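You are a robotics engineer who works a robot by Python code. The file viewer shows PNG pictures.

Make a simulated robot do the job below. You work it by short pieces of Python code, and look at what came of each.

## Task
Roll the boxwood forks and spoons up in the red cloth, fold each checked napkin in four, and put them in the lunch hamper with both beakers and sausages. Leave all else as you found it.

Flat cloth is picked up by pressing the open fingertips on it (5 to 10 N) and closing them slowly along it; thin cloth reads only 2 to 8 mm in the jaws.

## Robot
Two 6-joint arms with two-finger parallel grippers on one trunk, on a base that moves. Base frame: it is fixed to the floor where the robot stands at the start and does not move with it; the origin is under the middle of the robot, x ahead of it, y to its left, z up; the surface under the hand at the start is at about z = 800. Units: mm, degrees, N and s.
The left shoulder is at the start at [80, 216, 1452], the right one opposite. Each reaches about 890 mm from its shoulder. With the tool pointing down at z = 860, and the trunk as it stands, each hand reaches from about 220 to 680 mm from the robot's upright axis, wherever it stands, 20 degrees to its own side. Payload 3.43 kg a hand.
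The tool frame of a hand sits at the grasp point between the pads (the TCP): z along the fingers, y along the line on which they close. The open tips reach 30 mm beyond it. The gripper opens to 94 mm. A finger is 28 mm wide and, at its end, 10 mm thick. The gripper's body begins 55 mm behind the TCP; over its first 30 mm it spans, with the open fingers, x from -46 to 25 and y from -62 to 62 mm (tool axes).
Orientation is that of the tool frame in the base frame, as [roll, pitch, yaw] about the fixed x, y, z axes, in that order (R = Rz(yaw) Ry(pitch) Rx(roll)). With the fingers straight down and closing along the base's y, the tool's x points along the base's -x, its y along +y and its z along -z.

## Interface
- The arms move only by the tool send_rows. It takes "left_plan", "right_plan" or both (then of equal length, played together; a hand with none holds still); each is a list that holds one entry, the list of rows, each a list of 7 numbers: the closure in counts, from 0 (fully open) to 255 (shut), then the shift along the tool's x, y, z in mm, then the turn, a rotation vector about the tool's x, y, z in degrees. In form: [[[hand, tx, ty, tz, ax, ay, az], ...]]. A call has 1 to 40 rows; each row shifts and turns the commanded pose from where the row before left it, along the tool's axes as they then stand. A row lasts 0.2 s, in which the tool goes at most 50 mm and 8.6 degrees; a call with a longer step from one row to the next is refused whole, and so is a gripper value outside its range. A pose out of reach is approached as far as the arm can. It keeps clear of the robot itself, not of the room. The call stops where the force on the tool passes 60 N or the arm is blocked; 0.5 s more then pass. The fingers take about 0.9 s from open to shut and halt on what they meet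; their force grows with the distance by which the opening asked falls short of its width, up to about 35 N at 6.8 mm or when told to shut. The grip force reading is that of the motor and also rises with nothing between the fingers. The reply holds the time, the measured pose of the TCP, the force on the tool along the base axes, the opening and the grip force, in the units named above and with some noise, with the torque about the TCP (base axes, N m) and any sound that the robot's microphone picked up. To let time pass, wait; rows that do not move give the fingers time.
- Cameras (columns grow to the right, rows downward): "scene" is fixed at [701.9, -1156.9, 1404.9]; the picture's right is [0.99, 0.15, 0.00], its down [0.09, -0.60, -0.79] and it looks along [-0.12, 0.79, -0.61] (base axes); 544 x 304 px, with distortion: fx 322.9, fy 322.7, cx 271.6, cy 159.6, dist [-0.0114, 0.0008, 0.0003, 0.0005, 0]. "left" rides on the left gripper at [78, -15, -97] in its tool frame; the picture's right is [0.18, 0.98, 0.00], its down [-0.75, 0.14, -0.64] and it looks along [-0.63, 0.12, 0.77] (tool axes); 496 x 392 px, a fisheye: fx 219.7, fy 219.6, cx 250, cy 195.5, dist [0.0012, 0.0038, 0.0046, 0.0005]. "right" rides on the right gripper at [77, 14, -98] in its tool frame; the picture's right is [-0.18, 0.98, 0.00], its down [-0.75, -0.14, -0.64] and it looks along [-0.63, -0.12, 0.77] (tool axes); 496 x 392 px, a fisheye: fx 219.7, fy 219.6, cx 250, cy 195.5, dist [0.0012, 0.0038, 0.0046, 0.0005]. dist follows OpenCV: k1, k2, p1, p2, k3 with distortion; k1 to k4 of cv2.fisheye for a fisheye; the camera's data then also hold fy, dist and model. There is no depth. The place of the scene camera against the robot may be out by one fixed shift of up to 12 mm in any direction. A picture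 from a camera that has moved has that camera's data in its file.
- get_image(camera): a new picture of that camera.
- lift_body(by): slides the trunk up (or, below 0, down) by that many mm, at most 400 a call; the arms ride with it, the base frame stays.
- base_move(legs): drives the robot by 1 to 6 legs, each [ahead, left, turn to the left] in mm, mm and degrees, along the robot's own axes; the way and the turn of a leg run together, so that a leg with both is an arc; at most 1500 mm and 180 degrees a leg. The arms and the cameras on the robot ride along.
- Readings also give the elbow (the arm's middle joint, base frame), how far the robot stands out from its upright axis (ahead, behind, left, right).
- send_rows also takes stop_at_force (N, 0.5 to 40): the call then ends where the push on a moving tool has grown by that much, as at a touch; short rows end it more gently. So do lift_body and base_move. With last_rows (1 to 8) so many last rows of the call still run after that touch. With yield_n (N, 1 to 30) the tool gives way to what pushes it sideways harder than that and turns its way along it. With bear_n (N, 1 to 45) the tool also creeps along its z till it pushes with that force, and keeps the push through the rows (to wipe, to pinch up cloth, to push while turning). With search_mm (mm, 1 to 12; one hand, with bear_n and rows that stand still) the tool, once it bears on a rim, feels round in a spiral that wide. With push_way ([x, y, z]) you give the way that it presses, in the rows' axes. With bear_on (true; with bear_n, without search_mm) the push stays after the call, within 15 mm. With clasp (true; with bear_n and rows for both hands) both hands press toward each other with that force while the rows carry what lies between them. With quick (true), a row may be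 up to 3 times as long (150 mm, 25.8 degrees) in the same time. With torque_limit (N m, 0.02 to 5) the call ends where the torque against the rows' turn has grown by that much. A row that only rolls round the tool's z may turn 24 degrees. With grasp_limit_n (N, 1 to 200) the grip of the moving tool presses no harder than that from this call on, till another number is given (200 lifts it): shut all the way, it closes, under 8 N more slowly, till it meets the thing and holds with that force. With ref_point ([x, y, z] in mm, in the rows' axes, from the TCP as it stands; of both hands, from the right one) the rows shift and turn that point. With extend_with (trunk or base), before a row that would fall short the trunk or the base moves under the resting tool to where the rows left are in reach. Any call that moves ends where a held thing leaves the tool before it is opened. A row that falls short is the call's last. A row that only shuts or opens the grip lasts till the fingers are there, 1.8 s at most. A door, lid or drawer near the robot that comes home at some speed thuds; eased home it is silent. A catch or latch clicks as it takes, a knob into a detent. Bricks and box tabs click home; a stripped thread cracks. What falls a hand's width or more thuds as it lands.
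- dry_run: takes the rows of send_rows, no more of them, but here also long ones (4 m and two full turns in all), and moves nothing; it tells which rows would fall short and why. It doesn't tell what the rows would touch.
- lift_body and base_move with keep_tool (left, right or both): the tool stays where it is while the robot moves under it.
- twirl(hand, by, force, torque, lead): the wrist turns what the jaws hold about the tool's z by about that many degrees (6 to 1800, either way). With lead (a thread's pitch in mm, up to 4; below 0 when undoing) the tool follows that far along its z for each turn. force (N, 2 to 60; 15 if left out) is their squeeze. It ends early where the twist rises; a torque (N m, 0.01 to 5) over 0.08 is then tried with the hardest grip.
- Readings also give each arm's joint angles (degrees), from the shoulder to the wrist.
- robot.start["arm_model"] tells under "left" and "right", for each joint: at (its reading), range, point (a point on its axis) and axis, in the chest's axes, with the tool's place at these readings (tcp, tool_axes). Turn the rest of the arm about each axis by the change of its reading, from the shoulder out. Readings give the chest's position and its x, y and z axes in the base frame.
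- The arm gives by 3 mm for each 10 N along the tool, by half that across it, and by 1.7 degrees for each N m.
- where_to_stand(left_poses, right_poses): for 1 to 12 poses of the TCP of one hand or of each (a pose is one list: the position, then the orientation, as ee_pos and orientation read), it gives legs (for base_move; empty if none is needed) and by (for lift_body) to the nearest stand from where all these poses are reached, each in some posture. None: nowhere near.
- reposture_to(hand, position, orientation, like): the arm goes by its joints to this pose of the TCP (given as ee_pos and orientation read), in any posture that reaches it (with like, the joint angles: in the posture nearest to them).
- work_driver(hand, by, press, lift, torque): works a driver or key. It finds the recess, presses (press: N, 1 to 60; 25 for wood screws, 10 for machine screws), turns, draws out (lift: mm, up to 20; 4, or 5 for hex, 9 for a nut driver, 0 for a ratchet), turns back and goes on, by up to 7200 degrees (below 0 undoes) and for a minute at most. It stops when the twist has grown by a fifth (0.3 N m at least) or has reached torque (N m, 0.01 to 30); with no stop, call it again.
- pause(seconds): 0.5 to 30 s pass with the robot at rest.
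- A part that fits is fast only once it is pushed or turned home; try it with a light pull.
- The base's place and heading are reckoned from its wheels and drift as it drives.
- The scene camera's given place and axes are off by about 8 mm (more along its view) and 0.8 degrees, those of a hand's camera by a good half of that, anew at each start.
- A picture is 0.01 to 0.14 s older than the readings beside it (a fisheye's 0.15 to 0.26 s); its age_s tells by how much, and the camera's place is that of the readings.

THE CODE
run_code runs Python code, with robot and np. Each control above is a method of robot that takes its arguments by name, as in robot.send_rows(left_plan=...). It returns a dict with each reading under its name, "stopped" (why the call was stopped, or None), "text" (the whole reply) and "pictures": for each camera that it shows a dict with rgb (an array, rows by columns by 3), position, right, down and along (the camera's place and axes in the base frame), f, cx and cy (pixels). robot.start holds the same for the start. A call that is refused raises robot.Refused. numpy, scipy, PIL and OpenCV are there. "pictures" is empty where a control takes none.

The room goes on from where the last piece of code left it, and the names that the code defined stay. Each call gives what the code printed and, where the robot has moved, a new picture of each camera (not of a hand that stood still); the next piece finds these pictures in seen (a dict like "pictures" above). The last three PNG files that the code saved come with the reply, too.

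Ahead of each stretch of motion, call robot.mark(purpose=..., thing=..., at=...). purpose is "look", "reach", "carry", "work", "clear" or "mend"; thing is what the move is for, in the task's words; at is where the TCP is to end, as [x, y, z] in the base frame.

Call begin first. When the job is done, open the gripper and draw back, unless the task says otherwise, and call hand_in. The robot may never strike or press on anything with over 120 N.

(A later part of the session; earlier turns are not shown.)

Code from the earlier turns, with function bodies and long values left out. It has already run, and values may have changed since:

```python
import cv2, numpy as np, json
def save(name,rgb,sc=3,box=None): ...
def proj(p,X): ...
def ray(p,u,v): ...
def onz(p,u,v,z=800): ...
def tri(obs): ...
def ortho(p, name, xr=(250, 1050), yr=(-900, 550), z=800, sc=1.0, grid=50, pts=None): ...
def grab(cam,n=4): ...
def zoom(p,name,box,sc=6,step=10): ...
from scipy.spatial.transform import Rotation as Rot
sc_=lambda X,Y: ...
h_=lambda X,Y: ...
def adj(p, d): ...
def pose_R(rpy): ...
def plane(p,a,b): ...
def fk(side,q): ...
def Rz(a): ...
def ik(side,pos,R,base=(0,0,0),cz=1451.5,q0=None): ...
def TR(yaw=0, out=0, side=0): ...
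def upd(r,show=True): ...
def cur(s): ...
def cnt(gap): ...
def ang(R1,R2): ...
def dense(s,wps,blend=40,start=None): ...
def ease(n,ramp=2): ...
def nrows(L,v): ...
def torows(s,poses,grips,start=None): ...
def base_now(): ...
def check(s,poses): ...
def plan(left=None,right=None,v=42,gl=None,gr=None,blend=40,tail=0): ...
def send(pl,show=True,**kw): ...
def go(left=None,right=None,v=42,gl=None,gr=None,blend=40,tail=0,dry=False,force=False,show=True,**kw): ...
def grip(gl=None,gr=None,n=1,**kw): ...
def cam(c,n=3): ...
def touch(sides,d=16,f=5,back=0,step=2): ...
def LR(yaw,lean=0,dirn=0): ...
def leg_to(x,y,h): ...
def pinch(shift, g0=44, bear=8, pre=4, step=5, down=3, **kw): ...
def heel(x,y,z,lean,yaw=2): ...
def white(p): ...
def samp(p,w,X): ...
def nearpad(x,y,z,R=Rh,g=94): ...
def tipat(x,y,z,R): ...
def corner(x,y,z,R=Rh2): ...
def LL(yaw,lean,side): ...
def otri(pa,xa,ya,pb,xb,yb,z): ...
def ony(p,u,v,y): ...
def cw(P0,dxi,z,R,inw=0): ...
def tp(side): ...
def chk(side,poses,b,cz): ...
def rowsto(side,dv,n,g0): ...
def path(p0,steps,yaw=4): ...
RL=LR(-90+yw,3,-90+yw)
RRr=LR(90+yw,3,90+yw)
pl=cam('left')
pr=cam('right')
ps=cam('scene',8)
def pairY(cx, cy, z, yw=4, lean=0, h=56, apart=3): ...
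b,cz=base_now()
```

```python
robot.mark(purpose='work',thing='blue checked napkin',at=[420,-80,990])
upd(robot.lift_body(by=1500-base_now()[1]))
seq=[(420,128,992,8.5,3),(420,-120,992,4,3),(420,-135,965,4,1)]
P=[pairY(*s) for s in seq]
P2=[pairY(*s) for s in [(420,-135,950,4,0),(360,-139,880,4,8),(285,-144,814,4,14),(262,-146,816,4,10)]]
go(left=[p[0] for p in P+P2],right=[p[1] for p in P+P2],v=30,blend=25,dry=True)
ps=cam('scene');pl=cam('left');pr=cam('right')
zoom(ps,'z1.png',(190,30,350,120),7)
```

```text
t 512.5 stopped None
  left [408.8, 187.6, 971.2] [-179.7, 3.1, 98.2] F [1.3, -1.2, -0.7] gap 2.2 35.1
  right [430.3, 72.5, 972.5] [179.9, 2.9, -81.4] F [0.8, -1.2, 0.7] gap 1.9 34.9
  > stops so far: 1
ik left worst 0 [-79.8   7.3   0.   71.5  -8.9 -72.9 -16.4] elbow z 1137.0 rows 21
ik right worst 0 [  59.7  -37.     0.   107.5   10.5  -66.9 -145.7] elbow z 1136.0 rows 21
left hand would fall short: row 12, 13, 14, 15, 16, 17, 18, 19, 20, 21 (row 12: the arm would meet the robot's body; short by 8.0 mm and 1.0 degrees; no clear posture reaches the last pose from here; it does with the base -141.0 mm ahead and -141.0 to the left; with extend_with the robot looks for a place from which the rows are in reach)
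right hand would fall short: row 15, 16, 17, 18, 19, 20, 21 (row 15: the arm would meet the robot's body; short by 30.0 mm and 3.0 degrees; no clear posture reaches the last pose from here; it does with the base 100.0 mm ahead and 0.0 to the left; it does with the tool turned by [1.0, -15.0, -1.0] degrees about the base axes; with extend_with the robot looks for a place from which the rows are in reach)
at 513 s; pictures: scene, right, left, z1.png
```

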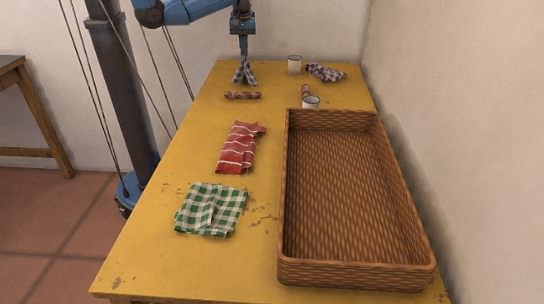

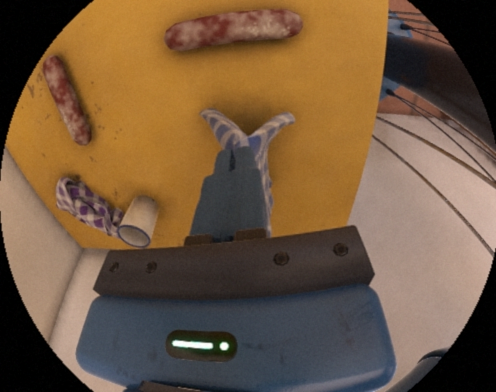

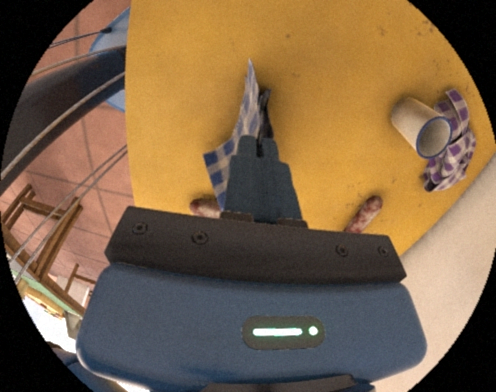

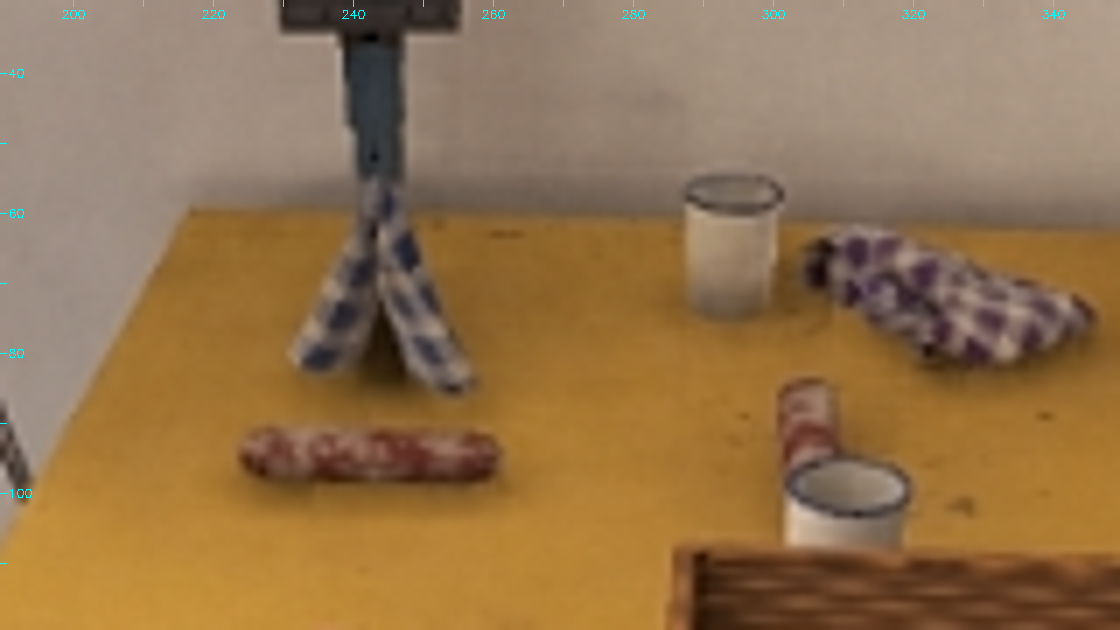

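```python
robot.mark(purpose='carry',thing='blue checked napkin',at=[250,-130,1015])
b,cz=base_now()
c=np.array(b[:2])+Rz(b[2])[:2,:2]@[305,0]
P=[pairY(410,127,965,9,1),pairY(c[0],c[1],985,b[2],3)]
go(left=[p[0] for p in P],right=[p[1] for p in P],v=28,blend=25,dry=True)
go(left=[p[0] for p in P],right=[p[1] for p in P],v=28,blend=25)
upd(robot.base_move(legs=[leg_to(-55,-150,4)]))
print(base_now(),tp('left'),tp('right'))
ps=cam('scene');pl=cam('left');pr=cam('right')
zoom(ps,'z1.png',(150,50,330,190),6)
ortho(pl,'ol.png',(200,620),(-320,60),803,2,25)
ortho(pr,'or.png',(200,620),(-320,60),803,2,25)
```

```text
ik left worst 0 [ -34.7  -13.8    0.   125.     0.8 -107.   -55.1] elbow z 1136.0 rows 7
ik right worst 0 [ -34.7  -13.8    0.   125.     0.8 -107.   -55.1] elbow z 1136.0 rows 7
every row is in reach
t 515.0 stopped None
  left [321.6, 168.5, 1015.5] [177.0, 2.8, 101.9] F [3.2, 1.1, -0.4] gap 2.2 35.2
  right [346.2, 56.6, 1014.9] [-177.3, 3.3, -77.7] F [0.7, -2.9, 0.6] gap 1.9 35.6
  > left joints allow a turn about the tool's z of: [110.0, -220.0]
  > right joints allow a turn about the tool's z of: [220.0, -110.0]
  > stops so far: 1
t 517.3 stopped None
  left [248.0, -72.1, 1014.9] [177.0, 2.9, 93.3] F [1.0, -1.2, 0.8] gap 2.2 34.8
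  right [255.6, -186.8, 1014.8] [-177.4, 3.2, -86.2] F [-0.6, -2.7, 0.2] gap 1.9 35.3
  > stops so far: 1
([-50.7, -151.5, 3.5], 1499.7) [249.65472547 -73.52281475 984.97948059] [ 256.84702667 -185.04056529  984.87761183]
at 518 s; pictures: scene, right, left, z1.png, ol.png, or.png
```

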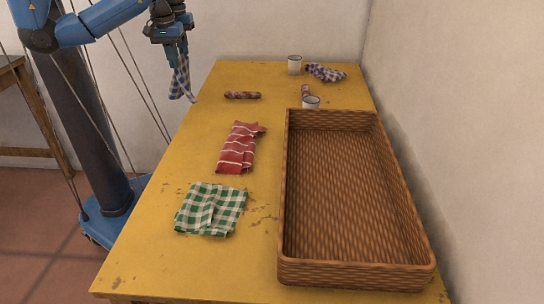

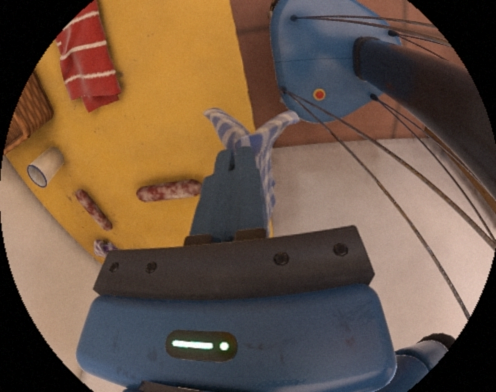

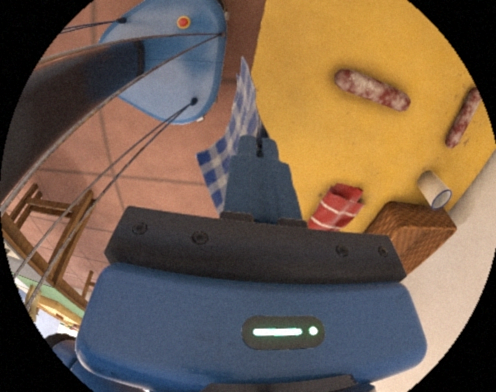

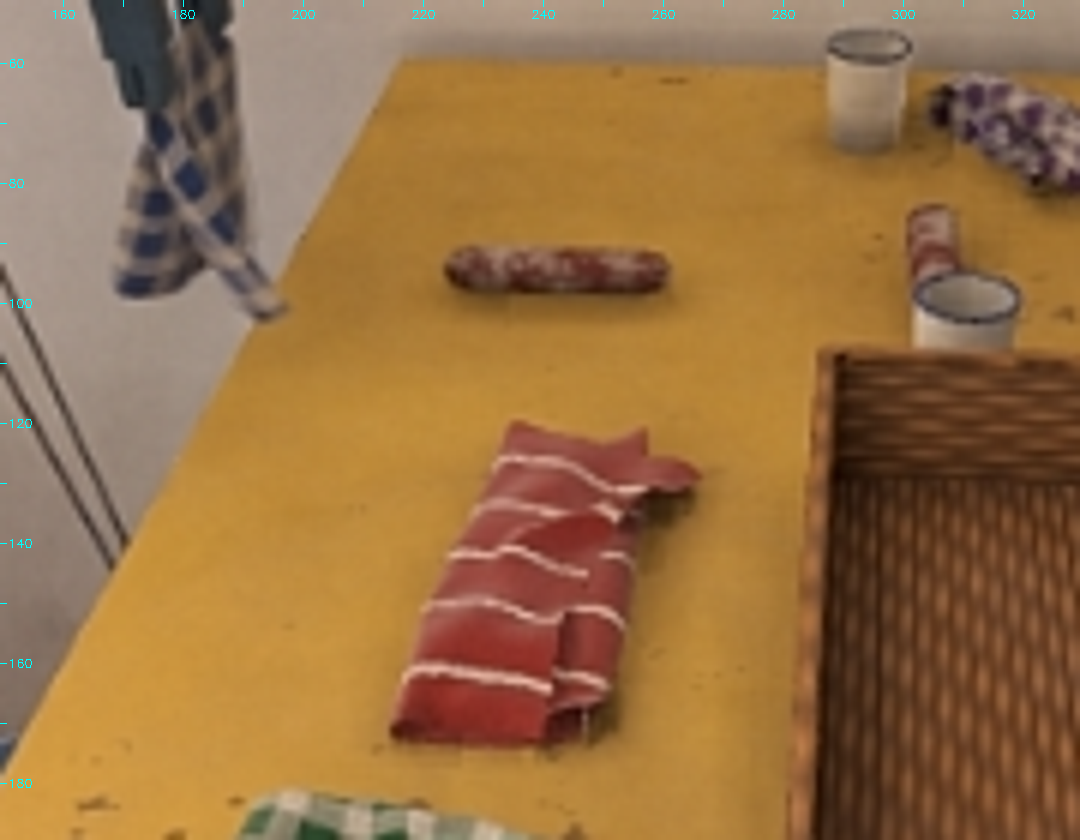

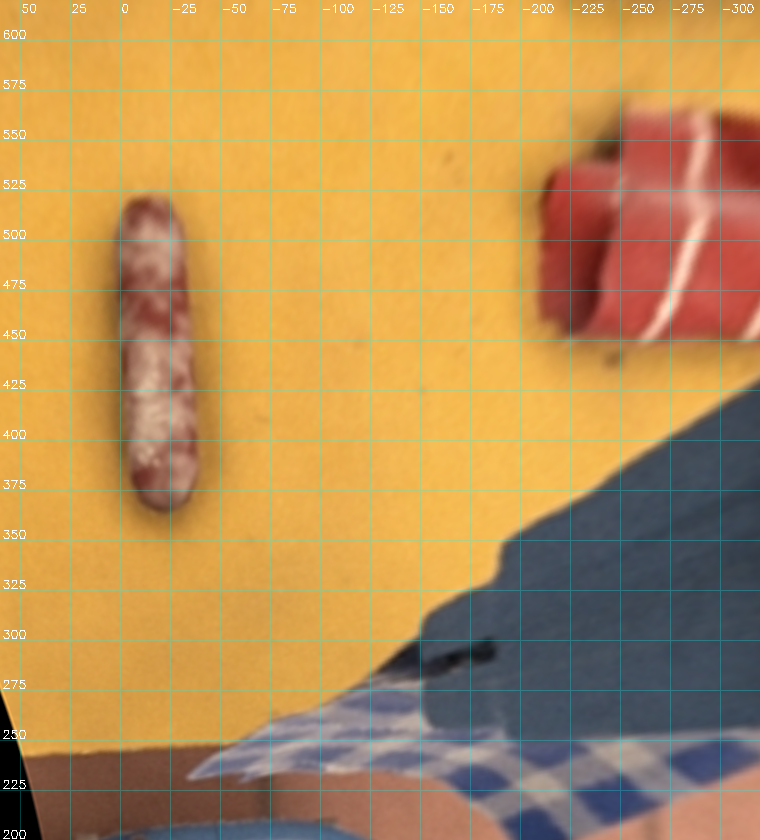

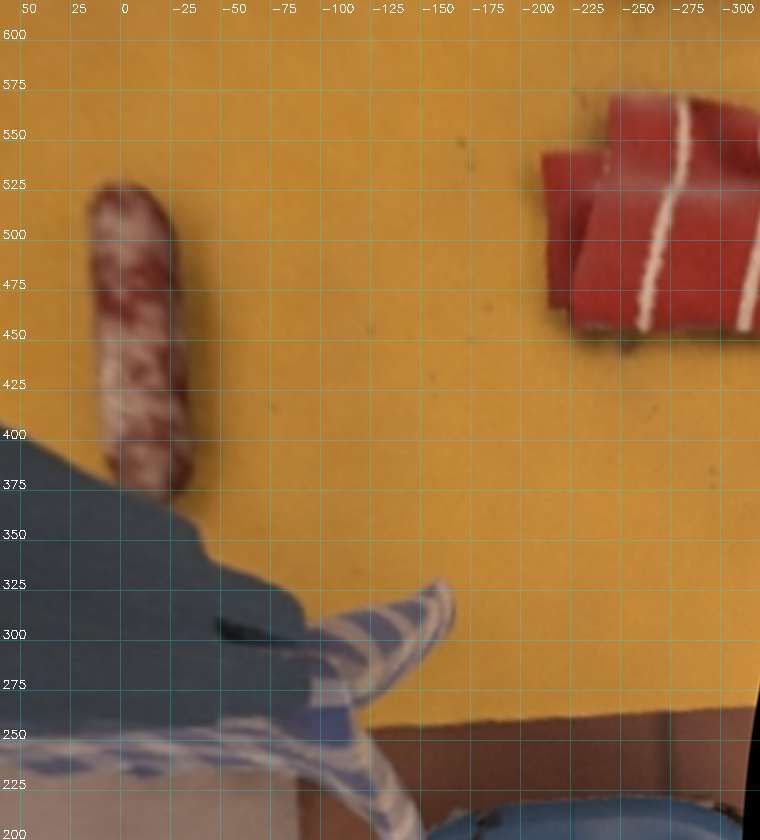

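```python
zoom(pr,'zr.png',(180,90,320,200),7);zoom(pl,'zl.png',(170,40,310,220),6)
print(tri([(pr,206,111),(ps,196,101)]),tri([(pr,297,116),(ps,169,98),(pl,199,155)]))
```

```text
(array([ 307.99268249, -184.19109225,  859.99795323]), [array([ 0.1, -0.1]), array([ 0., -0.])]) (array([ 199.77740391, -166.58234173,  856.50770341]), [array([-1.1, -1. ]), array([-0.2, -0.4]), array([-0.4, -0.8])])
at 518 s; pictures: zr.png, zl.png
```

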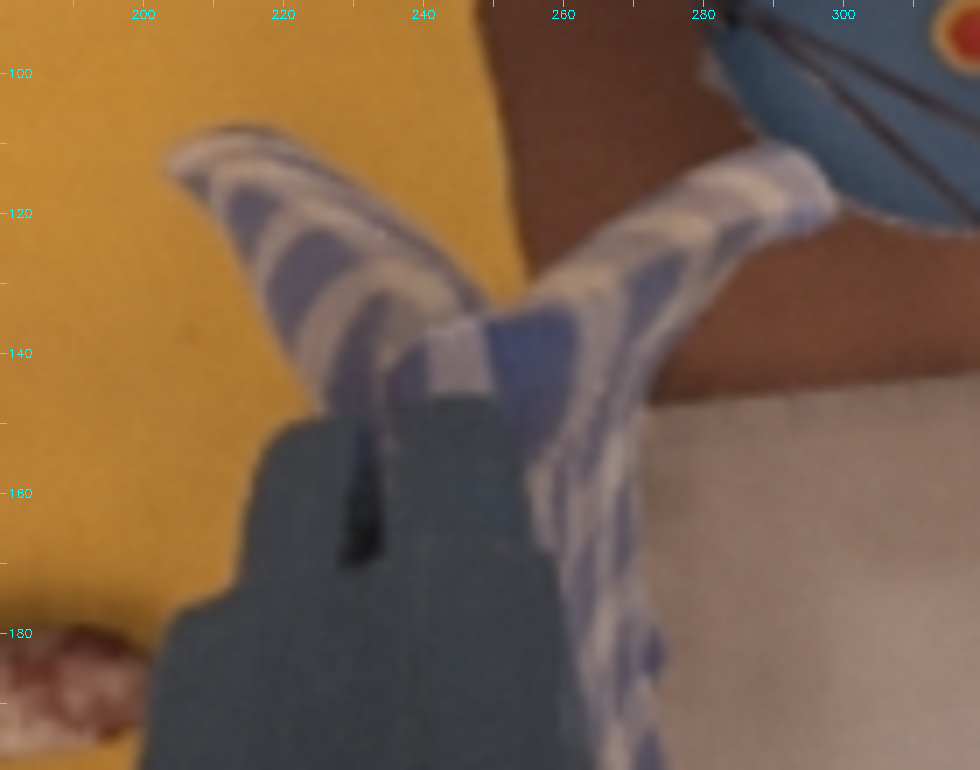

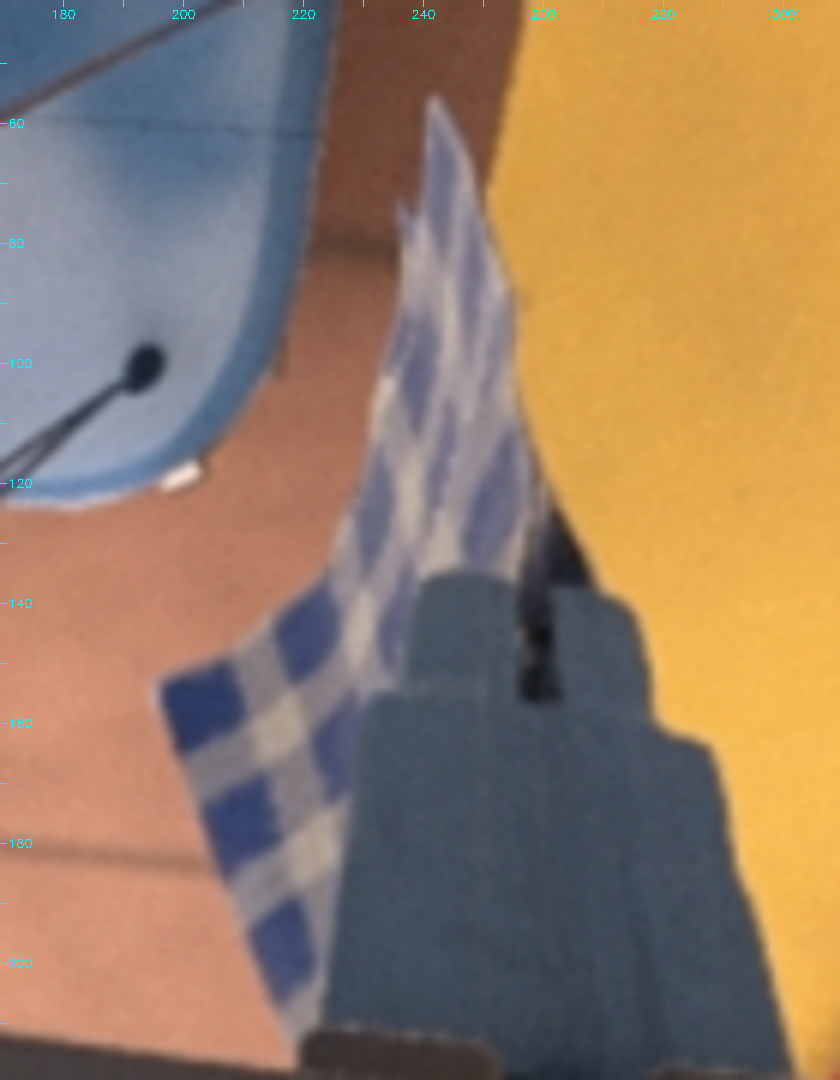

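```python
robot.mark(purpose='work',thing='blue checked napkin',at=[430,-122,843])
seq=[(208,-133,945,3.5,0),(205,-134,875,4,-5),(255,-131,838,4,-12),(305,-128,820,4,-16),(420,-121,814,4,-16)]
P=[pairY(*s) for s in seq]
b,cz=base_now();print(chk('left',[p[0] for p in P],b,cz),chk('right',[p[1] for p in P],b,cz))
go(left=[p[0] for p in P],right=[p[1] for p in P],v=22,blend=25,dry=True)
```

```text
[(122, -100, 0.0), (108, -92, 0.0), (90, -93, 0.0), (74, -92, 0.0), (40, -82, 0.0)] [(122, -100, 0.0), (107, -92, 0.0), (90, -93, 0.0), (74, -92, 0.0), (39, -81, 0.0)]
ik left worst 0 [-17.7  27.3   0.   40.3   7.9 -82.  -73.5] elbow z 1136.0 rows 19
ik right worst 0 [-18.1  28.    0.   39.    7.7 -81.5 -74.1] elbow z 1136.0 rows 19
every row is in reach
at 518 s; pictures: scene
```

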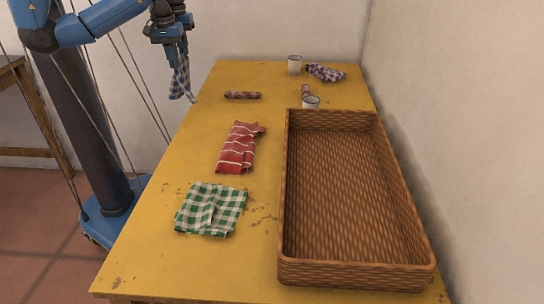

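```python
go(left=[p[0] for p in P],right=[p[1] for p in P],v=20,blend=25,tail=1)
ps=cam('scene');pl=cam('left');pr=cam('right')
zoom(ps,'z1.png',(160,60,300,150),8)
ortho(pl,'ol.png',(220,520),(-260,10),805,3,25)
ortho(pr,'or.png',(220,520),(-260,10),805,3,25)
```

```text
t 522.3 stopped None
  left [423.4, -63.8, 843.5] [-164.0, 2.8, 94.9] F [1.6, -1.7, 0.3] gap 2.2 35.0
  right [431.8, -179.4, 843.4] [164.0, 2.8, -86.9] F [-0.7, -1.2, 0.8] gap 1.9 34.9
  > left joints allow a turn about the tool's z of: [100.0, -240.0]
  > right joints allow a turn about the tool's z of: [240.0, -90.0]
  > stops so far: 1
at 522 s; pictures: scene, right, left, z1.png, ol.png, or.png
```

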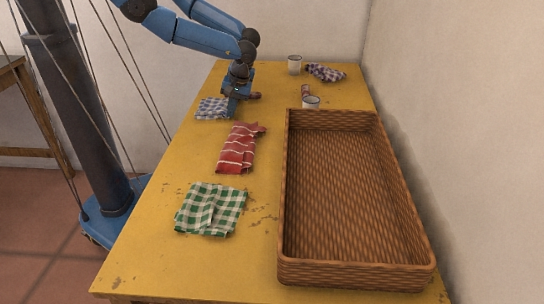

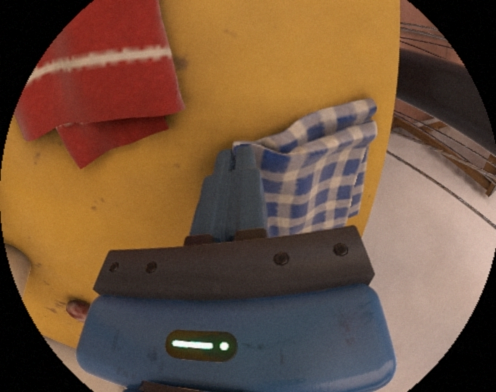

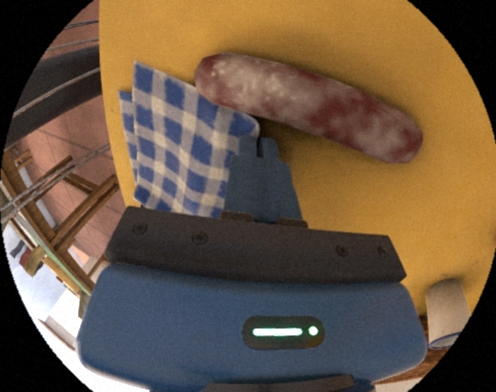

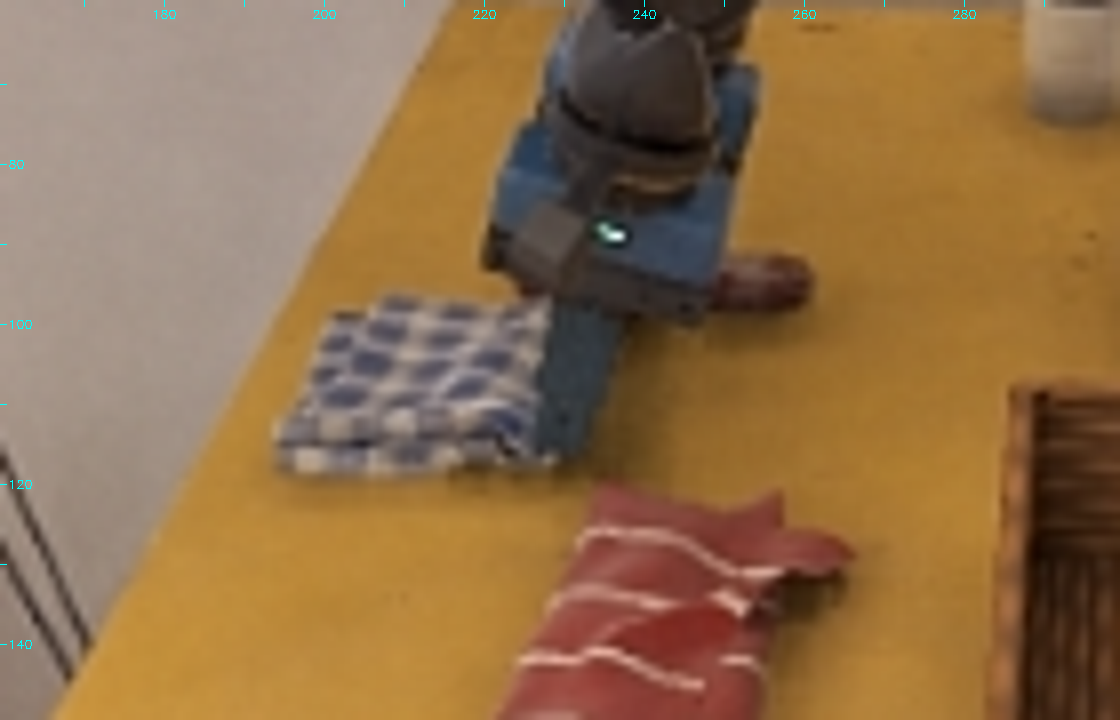

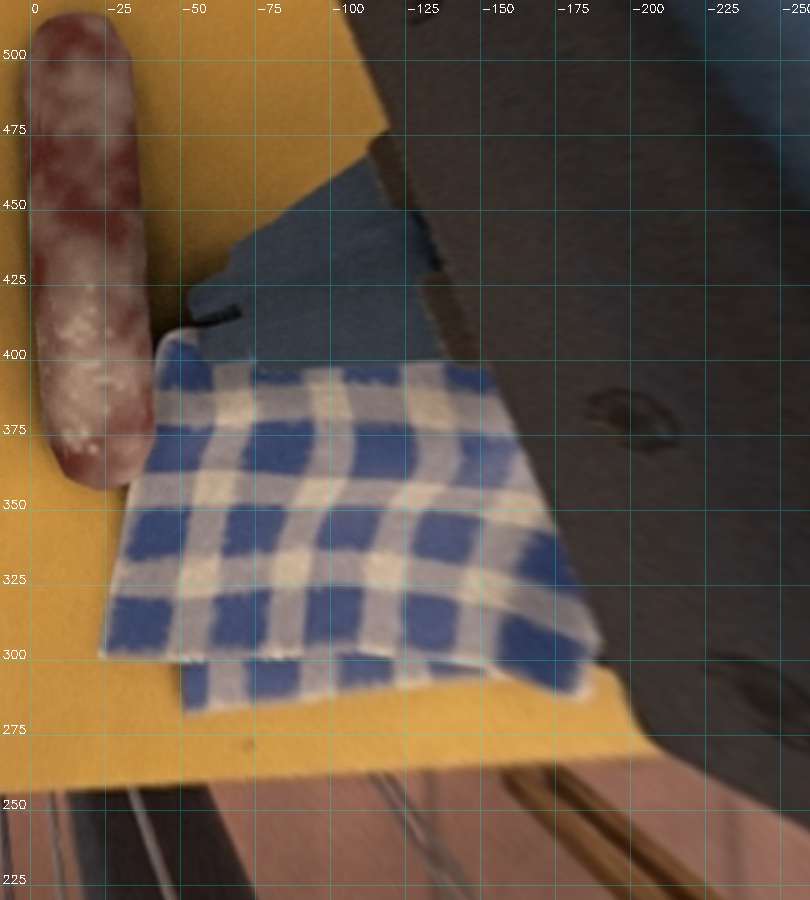

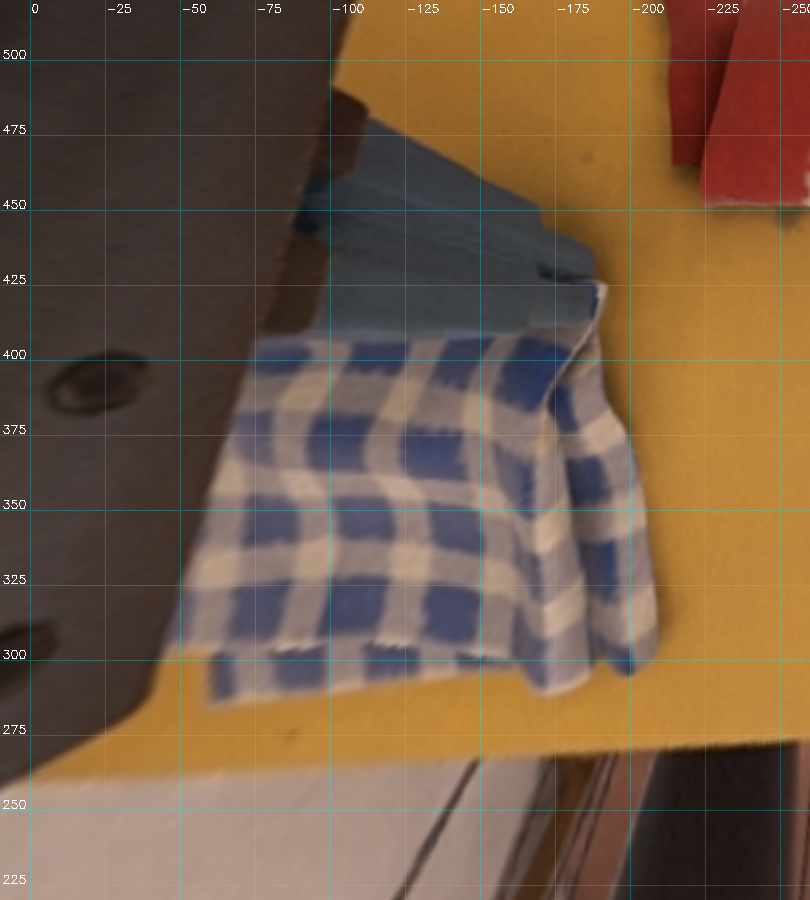

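```python
robot.mark(purpose='clear',thing='blue checked napkin',at=[445,-120,930])
grip(cnt(20),cnt(20),n=2,show=False)
P=[pairY(435,-120,815,4,-12),pairY(447,-119,824,4,-8),pairY(448,-119,870,4,0,h=62),pairY(430,-119,915,4,0,h=75)]
go(left=[p[0] for p in P],right=[p[1] for p in P],v=20,blend=10,dry=True)
go(left=[p[0] for p in P],right=[p[1] for p in P],v=20,blend=10,tail=1)
ps=cam('scene');pl=cam('left');pr=cam('right')
zoom(ps,'z1.png',(160,60,300,150),8)
ortho(pl,'ol.png',(220,520),(-260,10),805,3,25)
ortho(pr,'or.png',(220,520),(-260,10),805,3,25)
```

```text
ik left worst 0 [-17.3  10.2   0.   86.4   2.9 -95.7 -71.9] elbow z 1150.0 rows 10
ik right worst 0 [-18.1  10.8   0.   85.7   2.9 -95.5 -72.1] elbow z 1151.0 rows 10
every row is in reach
t 525.8 stopped None
  left [424.4, -42.7, 945.6] [179.9, 2.9, 94.1] F [1.8, 0.1, -0.6] gap 20.2 0.1
  right [434.9, -195.6, 944.6] [-179.9, 3.2, -86.1] F [1.1, -1.3, -0.3] gap 19.8 0.0
  > left joints allow a turn about the tool's z of: [100.0, -240.0]
  > right joints allow a turn about the tool's z of: [240.0, -100.0]
  > stops so far: 1
at 526 s; pictures: scene, right, left, z1.png, ol.png, or.png
```

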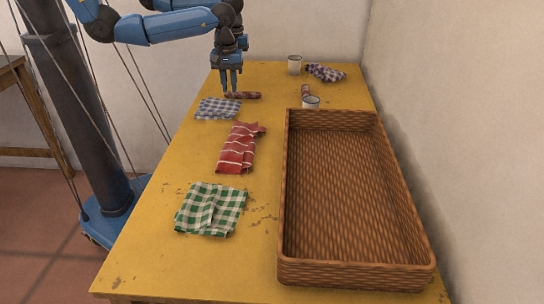

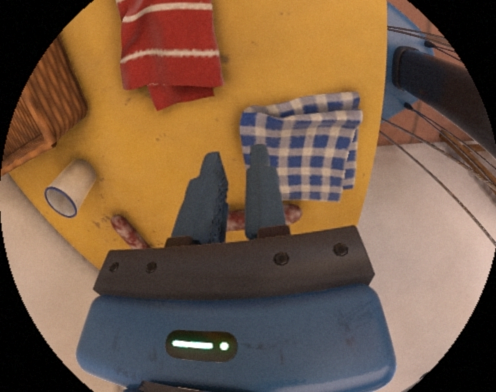

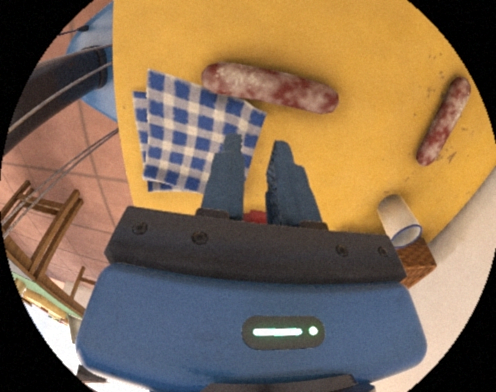

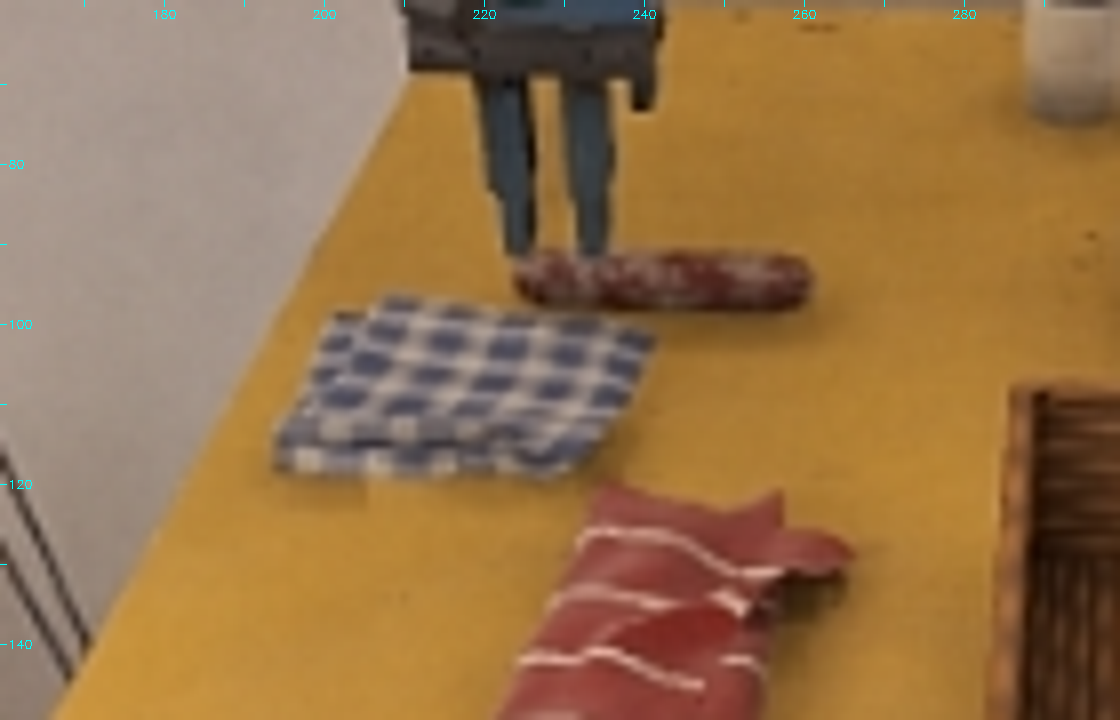

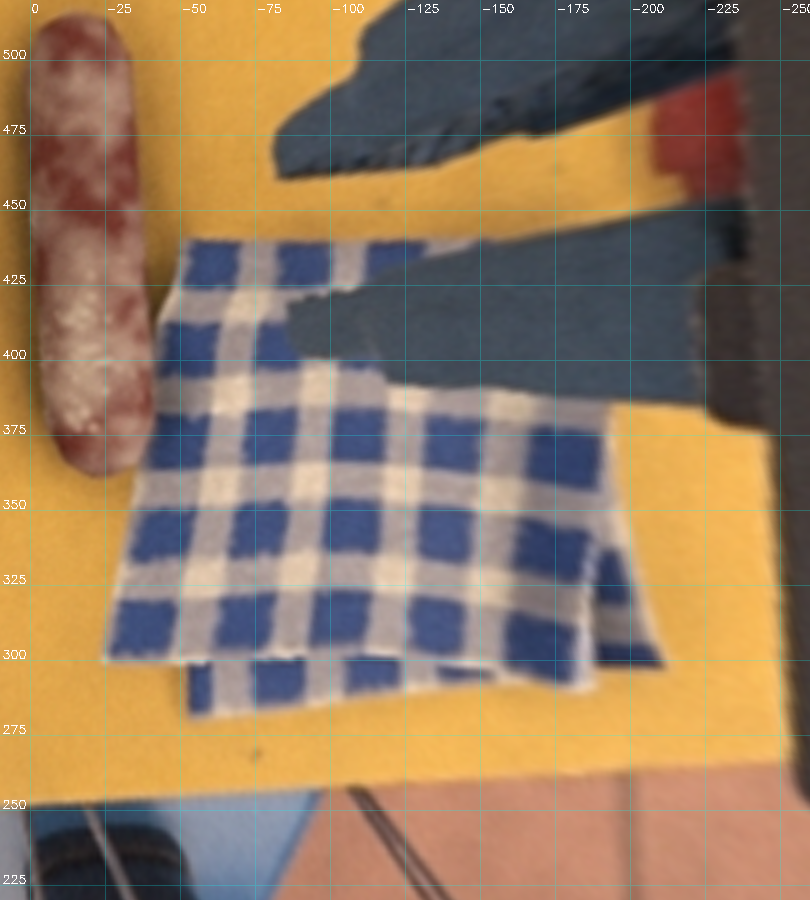

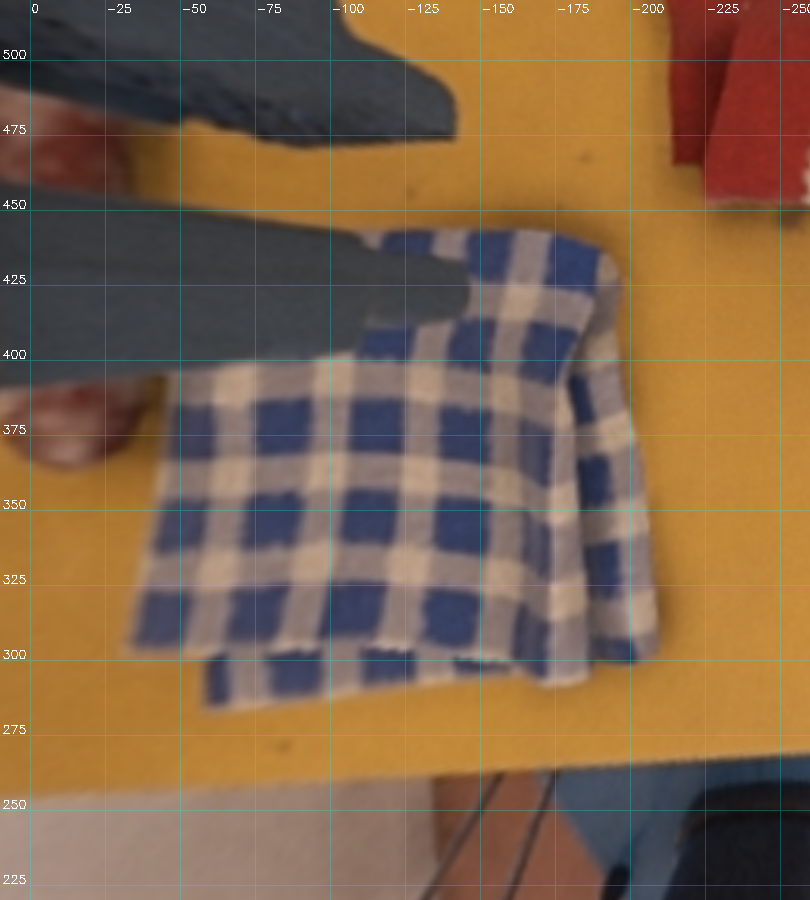

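```python
ps=cam('scene',10)
zoom(ps,'z1.png',(280,50,360,95),14)
for b in ([100,40,-10],[90,50,0],[80,30,-20]):
  for cz in (1350,1400):
    print(b,cz,chk('left',[tipat(690,260,990,LR(0,25,0)),tipat(700,330,802,TR(0)),tipat(760,200,802,TR(0)),tipat(840,260,802,LR(0,20,0)),tipat(700,300,1150,LR(0,60,0))],b,cz))
```

```text
[100, 40, -10] 1350 [(120, -109, 0.0), (75, -98, 0.0), (58, -91, 0.0), (56, -69, 0.0), (141, -93, 0.0)]
[100, 40, -10] 1400 [(116, -100, 0.0), (65, -88, 0.0), (45, -80, 0.0), (41, -57, 0.0), (137, -82, 0.0)]
[90, 50, 0] 1350 [(111, -106, 0.0), (62, -93, 0.0), (34, -80, 0.0), (31, -57, 0.0), (133, -89, 0.0)]
[90, 50, 0] 1400 [(107, -97, 0.0), (51, -83, 0.0), (23, -68, 11.4), (23, -46, 16.4), (130, -80, 0.0)]
[80, 30, -20] 1350 [(122, -110, 0.0), (76, -98, 0.0), (63, -93, 0.0), (60, -70, 0.0), (141, -94, 0.0)]
[80, 30, -20] 1400 [(117, -101, 0.0), (67, -89, 0.0), (52, -83, 0.0), (46, -59, 0.0), (138, -83, 0.0)]
at 526 s; pictures: z1.png
```

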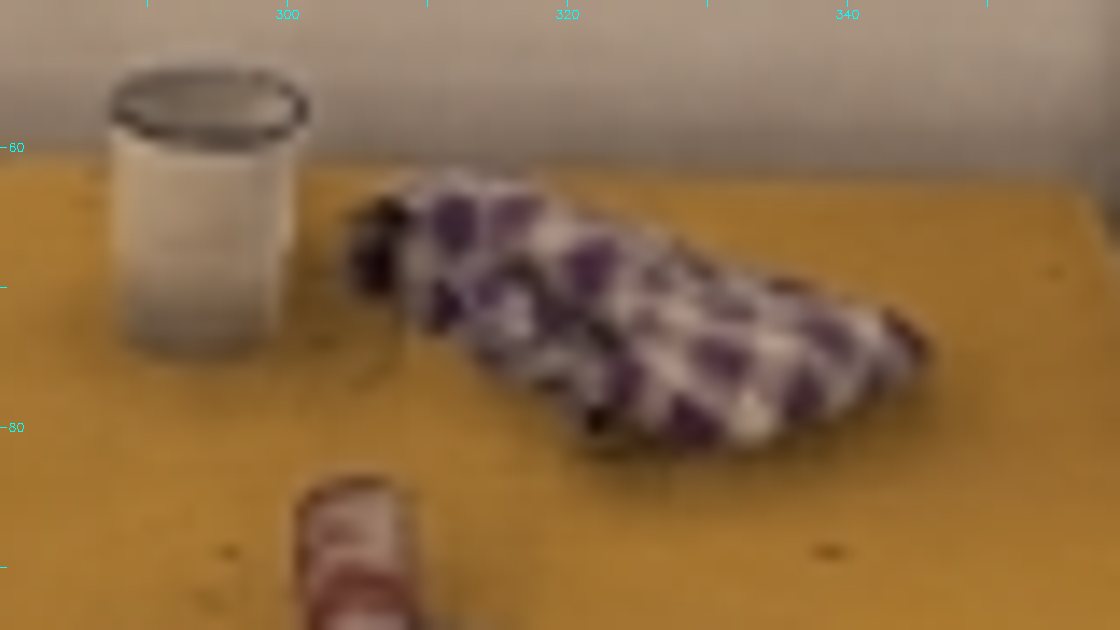

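```python
robot.mark(purpose='reach',thing='purple checked napkin',at=[700,260,980])
b,cz=base_now()
def rel(x,y,b=None):
    b=base_now()[0] if b is None else b
    return np.array(b[:2])+Rz(b[2])[:2,:2]@[x,y]
pl_=rel(470,230); pr_=rel(400,-240)
L=[tipat(*pl_,1040,LR(b[2]+10,28,b[2]+10))]; Rr=[tipat(*pr_,1010,LR(b[2]+10,22,b[2]+10))]
go(left=L,right=Rr,v=40,gl=cnt(44),gr=cnt(44),dry=True)
go(left=L,right=Rr,v=40,gl=cnt(44),gr=cnt(44))
upd(robot.base_move(legs=[leg_to(85,50,-10)]))
upd(robot.lift_body(by=1420-base_now()[1]))
print(base_now(),tp('left'),tp('right'))
ps=cam('scene');pl=cam('left')
zoom(pl,'zl.png',(100,20,400,240),4)
```

```text
ik left worst 0 [ -1.   -8.7   0.  125.7  -5.1 -89.5   9.8] elbow z 1136.0 rows 16
ik right worst 0 [  9.7 -17.1   0.  129.2   7.2 -91.3 -18.2] elbow z 1136.0 rows 16
every row is in reach
t 529.4 stopped None
  left [390.8, 103.4, 1065.9] [-179.7, 27.9, -166.5] F [0.4, -1.1, 0.5] gap 44.2 0.1
  right [352.7, -369.7, 1038.6] [179.8, 22.0, -166.4] F [-0.4, -1.4, -0.5] gap 43.8 0.1
  > left joints allow a turn about the tool's z of: [180.0, -160.0]
  > right joints allow a turn about the tool's z of: [190.0, -150.0]
  > stops so far: 1
t 535.4 stopped stopped in leg 1: the robot was blocked (the scanner: something stands in the base's way); the commanded pose is now the measured one
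  left [550.7, 189.2, 1065.6] [-179.8, 27.8, -178.7] F [0.4, 0.3, 1.2] gap 44.2 0.1
  right [415.0, -265.4, 1038.5] [179.9, 22.0, -178.4] F [-2.8, -2.3, 1.0] gap 43.8 0.0
  > stops so far: 2
t 537.0 stopped None
  left [551.2, 189.0, 986.4] [-179.8, 27.9, -178.7] F [0.8, 0.8, 1.1] gap 44.2 0.1
  right [415.3, -265.5, 959.7] [179.9, 22.0, -178.4] F [-1.1, -2.1, 0.4] gap 43.8 0.1
  > stops so far: 2
([66.2, 33.2, -8.4], 1420.6) [565.23657151 189.21378786 959.88719262] [ 426.53233712 -265.13387214  931.88452673]
at 537 s; pictures: scene, right, left, zl.png
```

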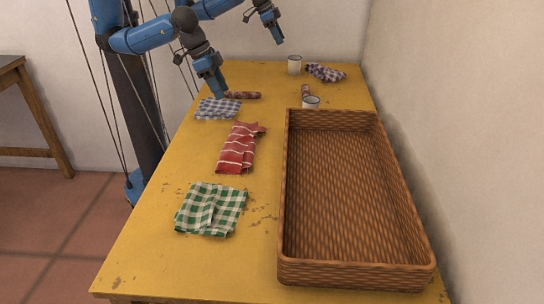

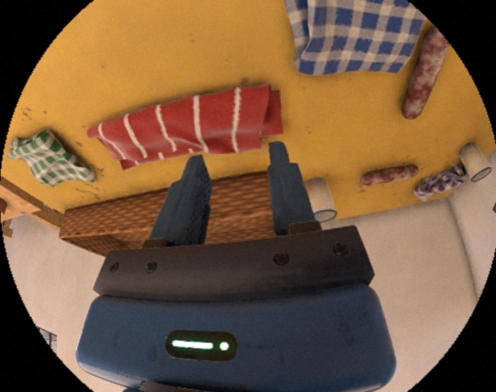

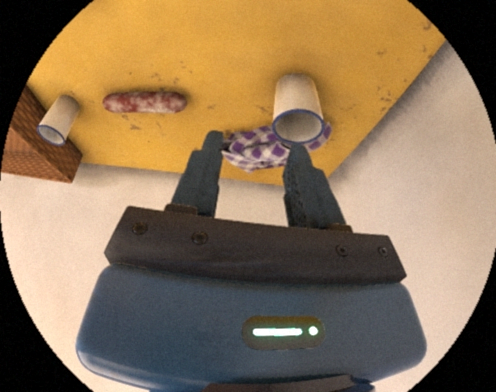

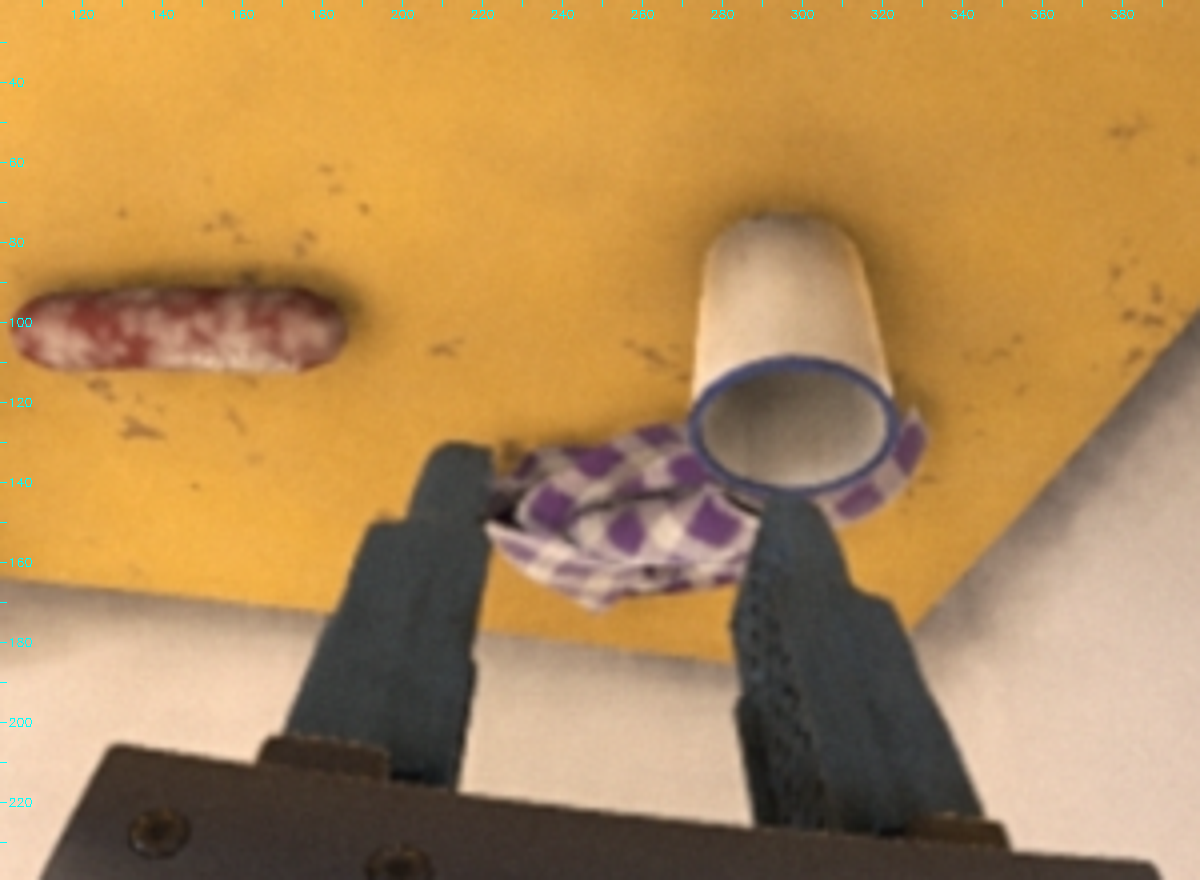

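```python
p_a=pl
robot.mark(purpose='reach',thing='purple checked napkin',at=[795,255,955])
go(left=[tipat(680,235,950,LR(0,24,0)),tipat(800,255,925,LR(0,14,0))],v=36,gl=cnt(70),tail=1)
ps=cam('scene');pl=cam('left',5);p_b=pl
zoom(pl,'zl.png',(110,0,410,230),4)
ortho(pl,'ol.png',(620,900),(130,400),815,4,25)
```

```text
t 539.4 stopped None
  left [792.2, 255.1, 953.8] [-179.7, 14.0, -179.9] F [0.5, -0.1, 0.9] gap 70.4 0.1
  right [415.0, -265.3, 959.2] [179.9, 22.0, -178.4] F [-0.9, -2.2, 0.4] gap 43.8 0.1
  > left joints allow a turn about the tool's z of: [170.0, -170.0]
  > stops so far: 2
at 539 s; pictures: scene, left, zl.png, ol.png
```

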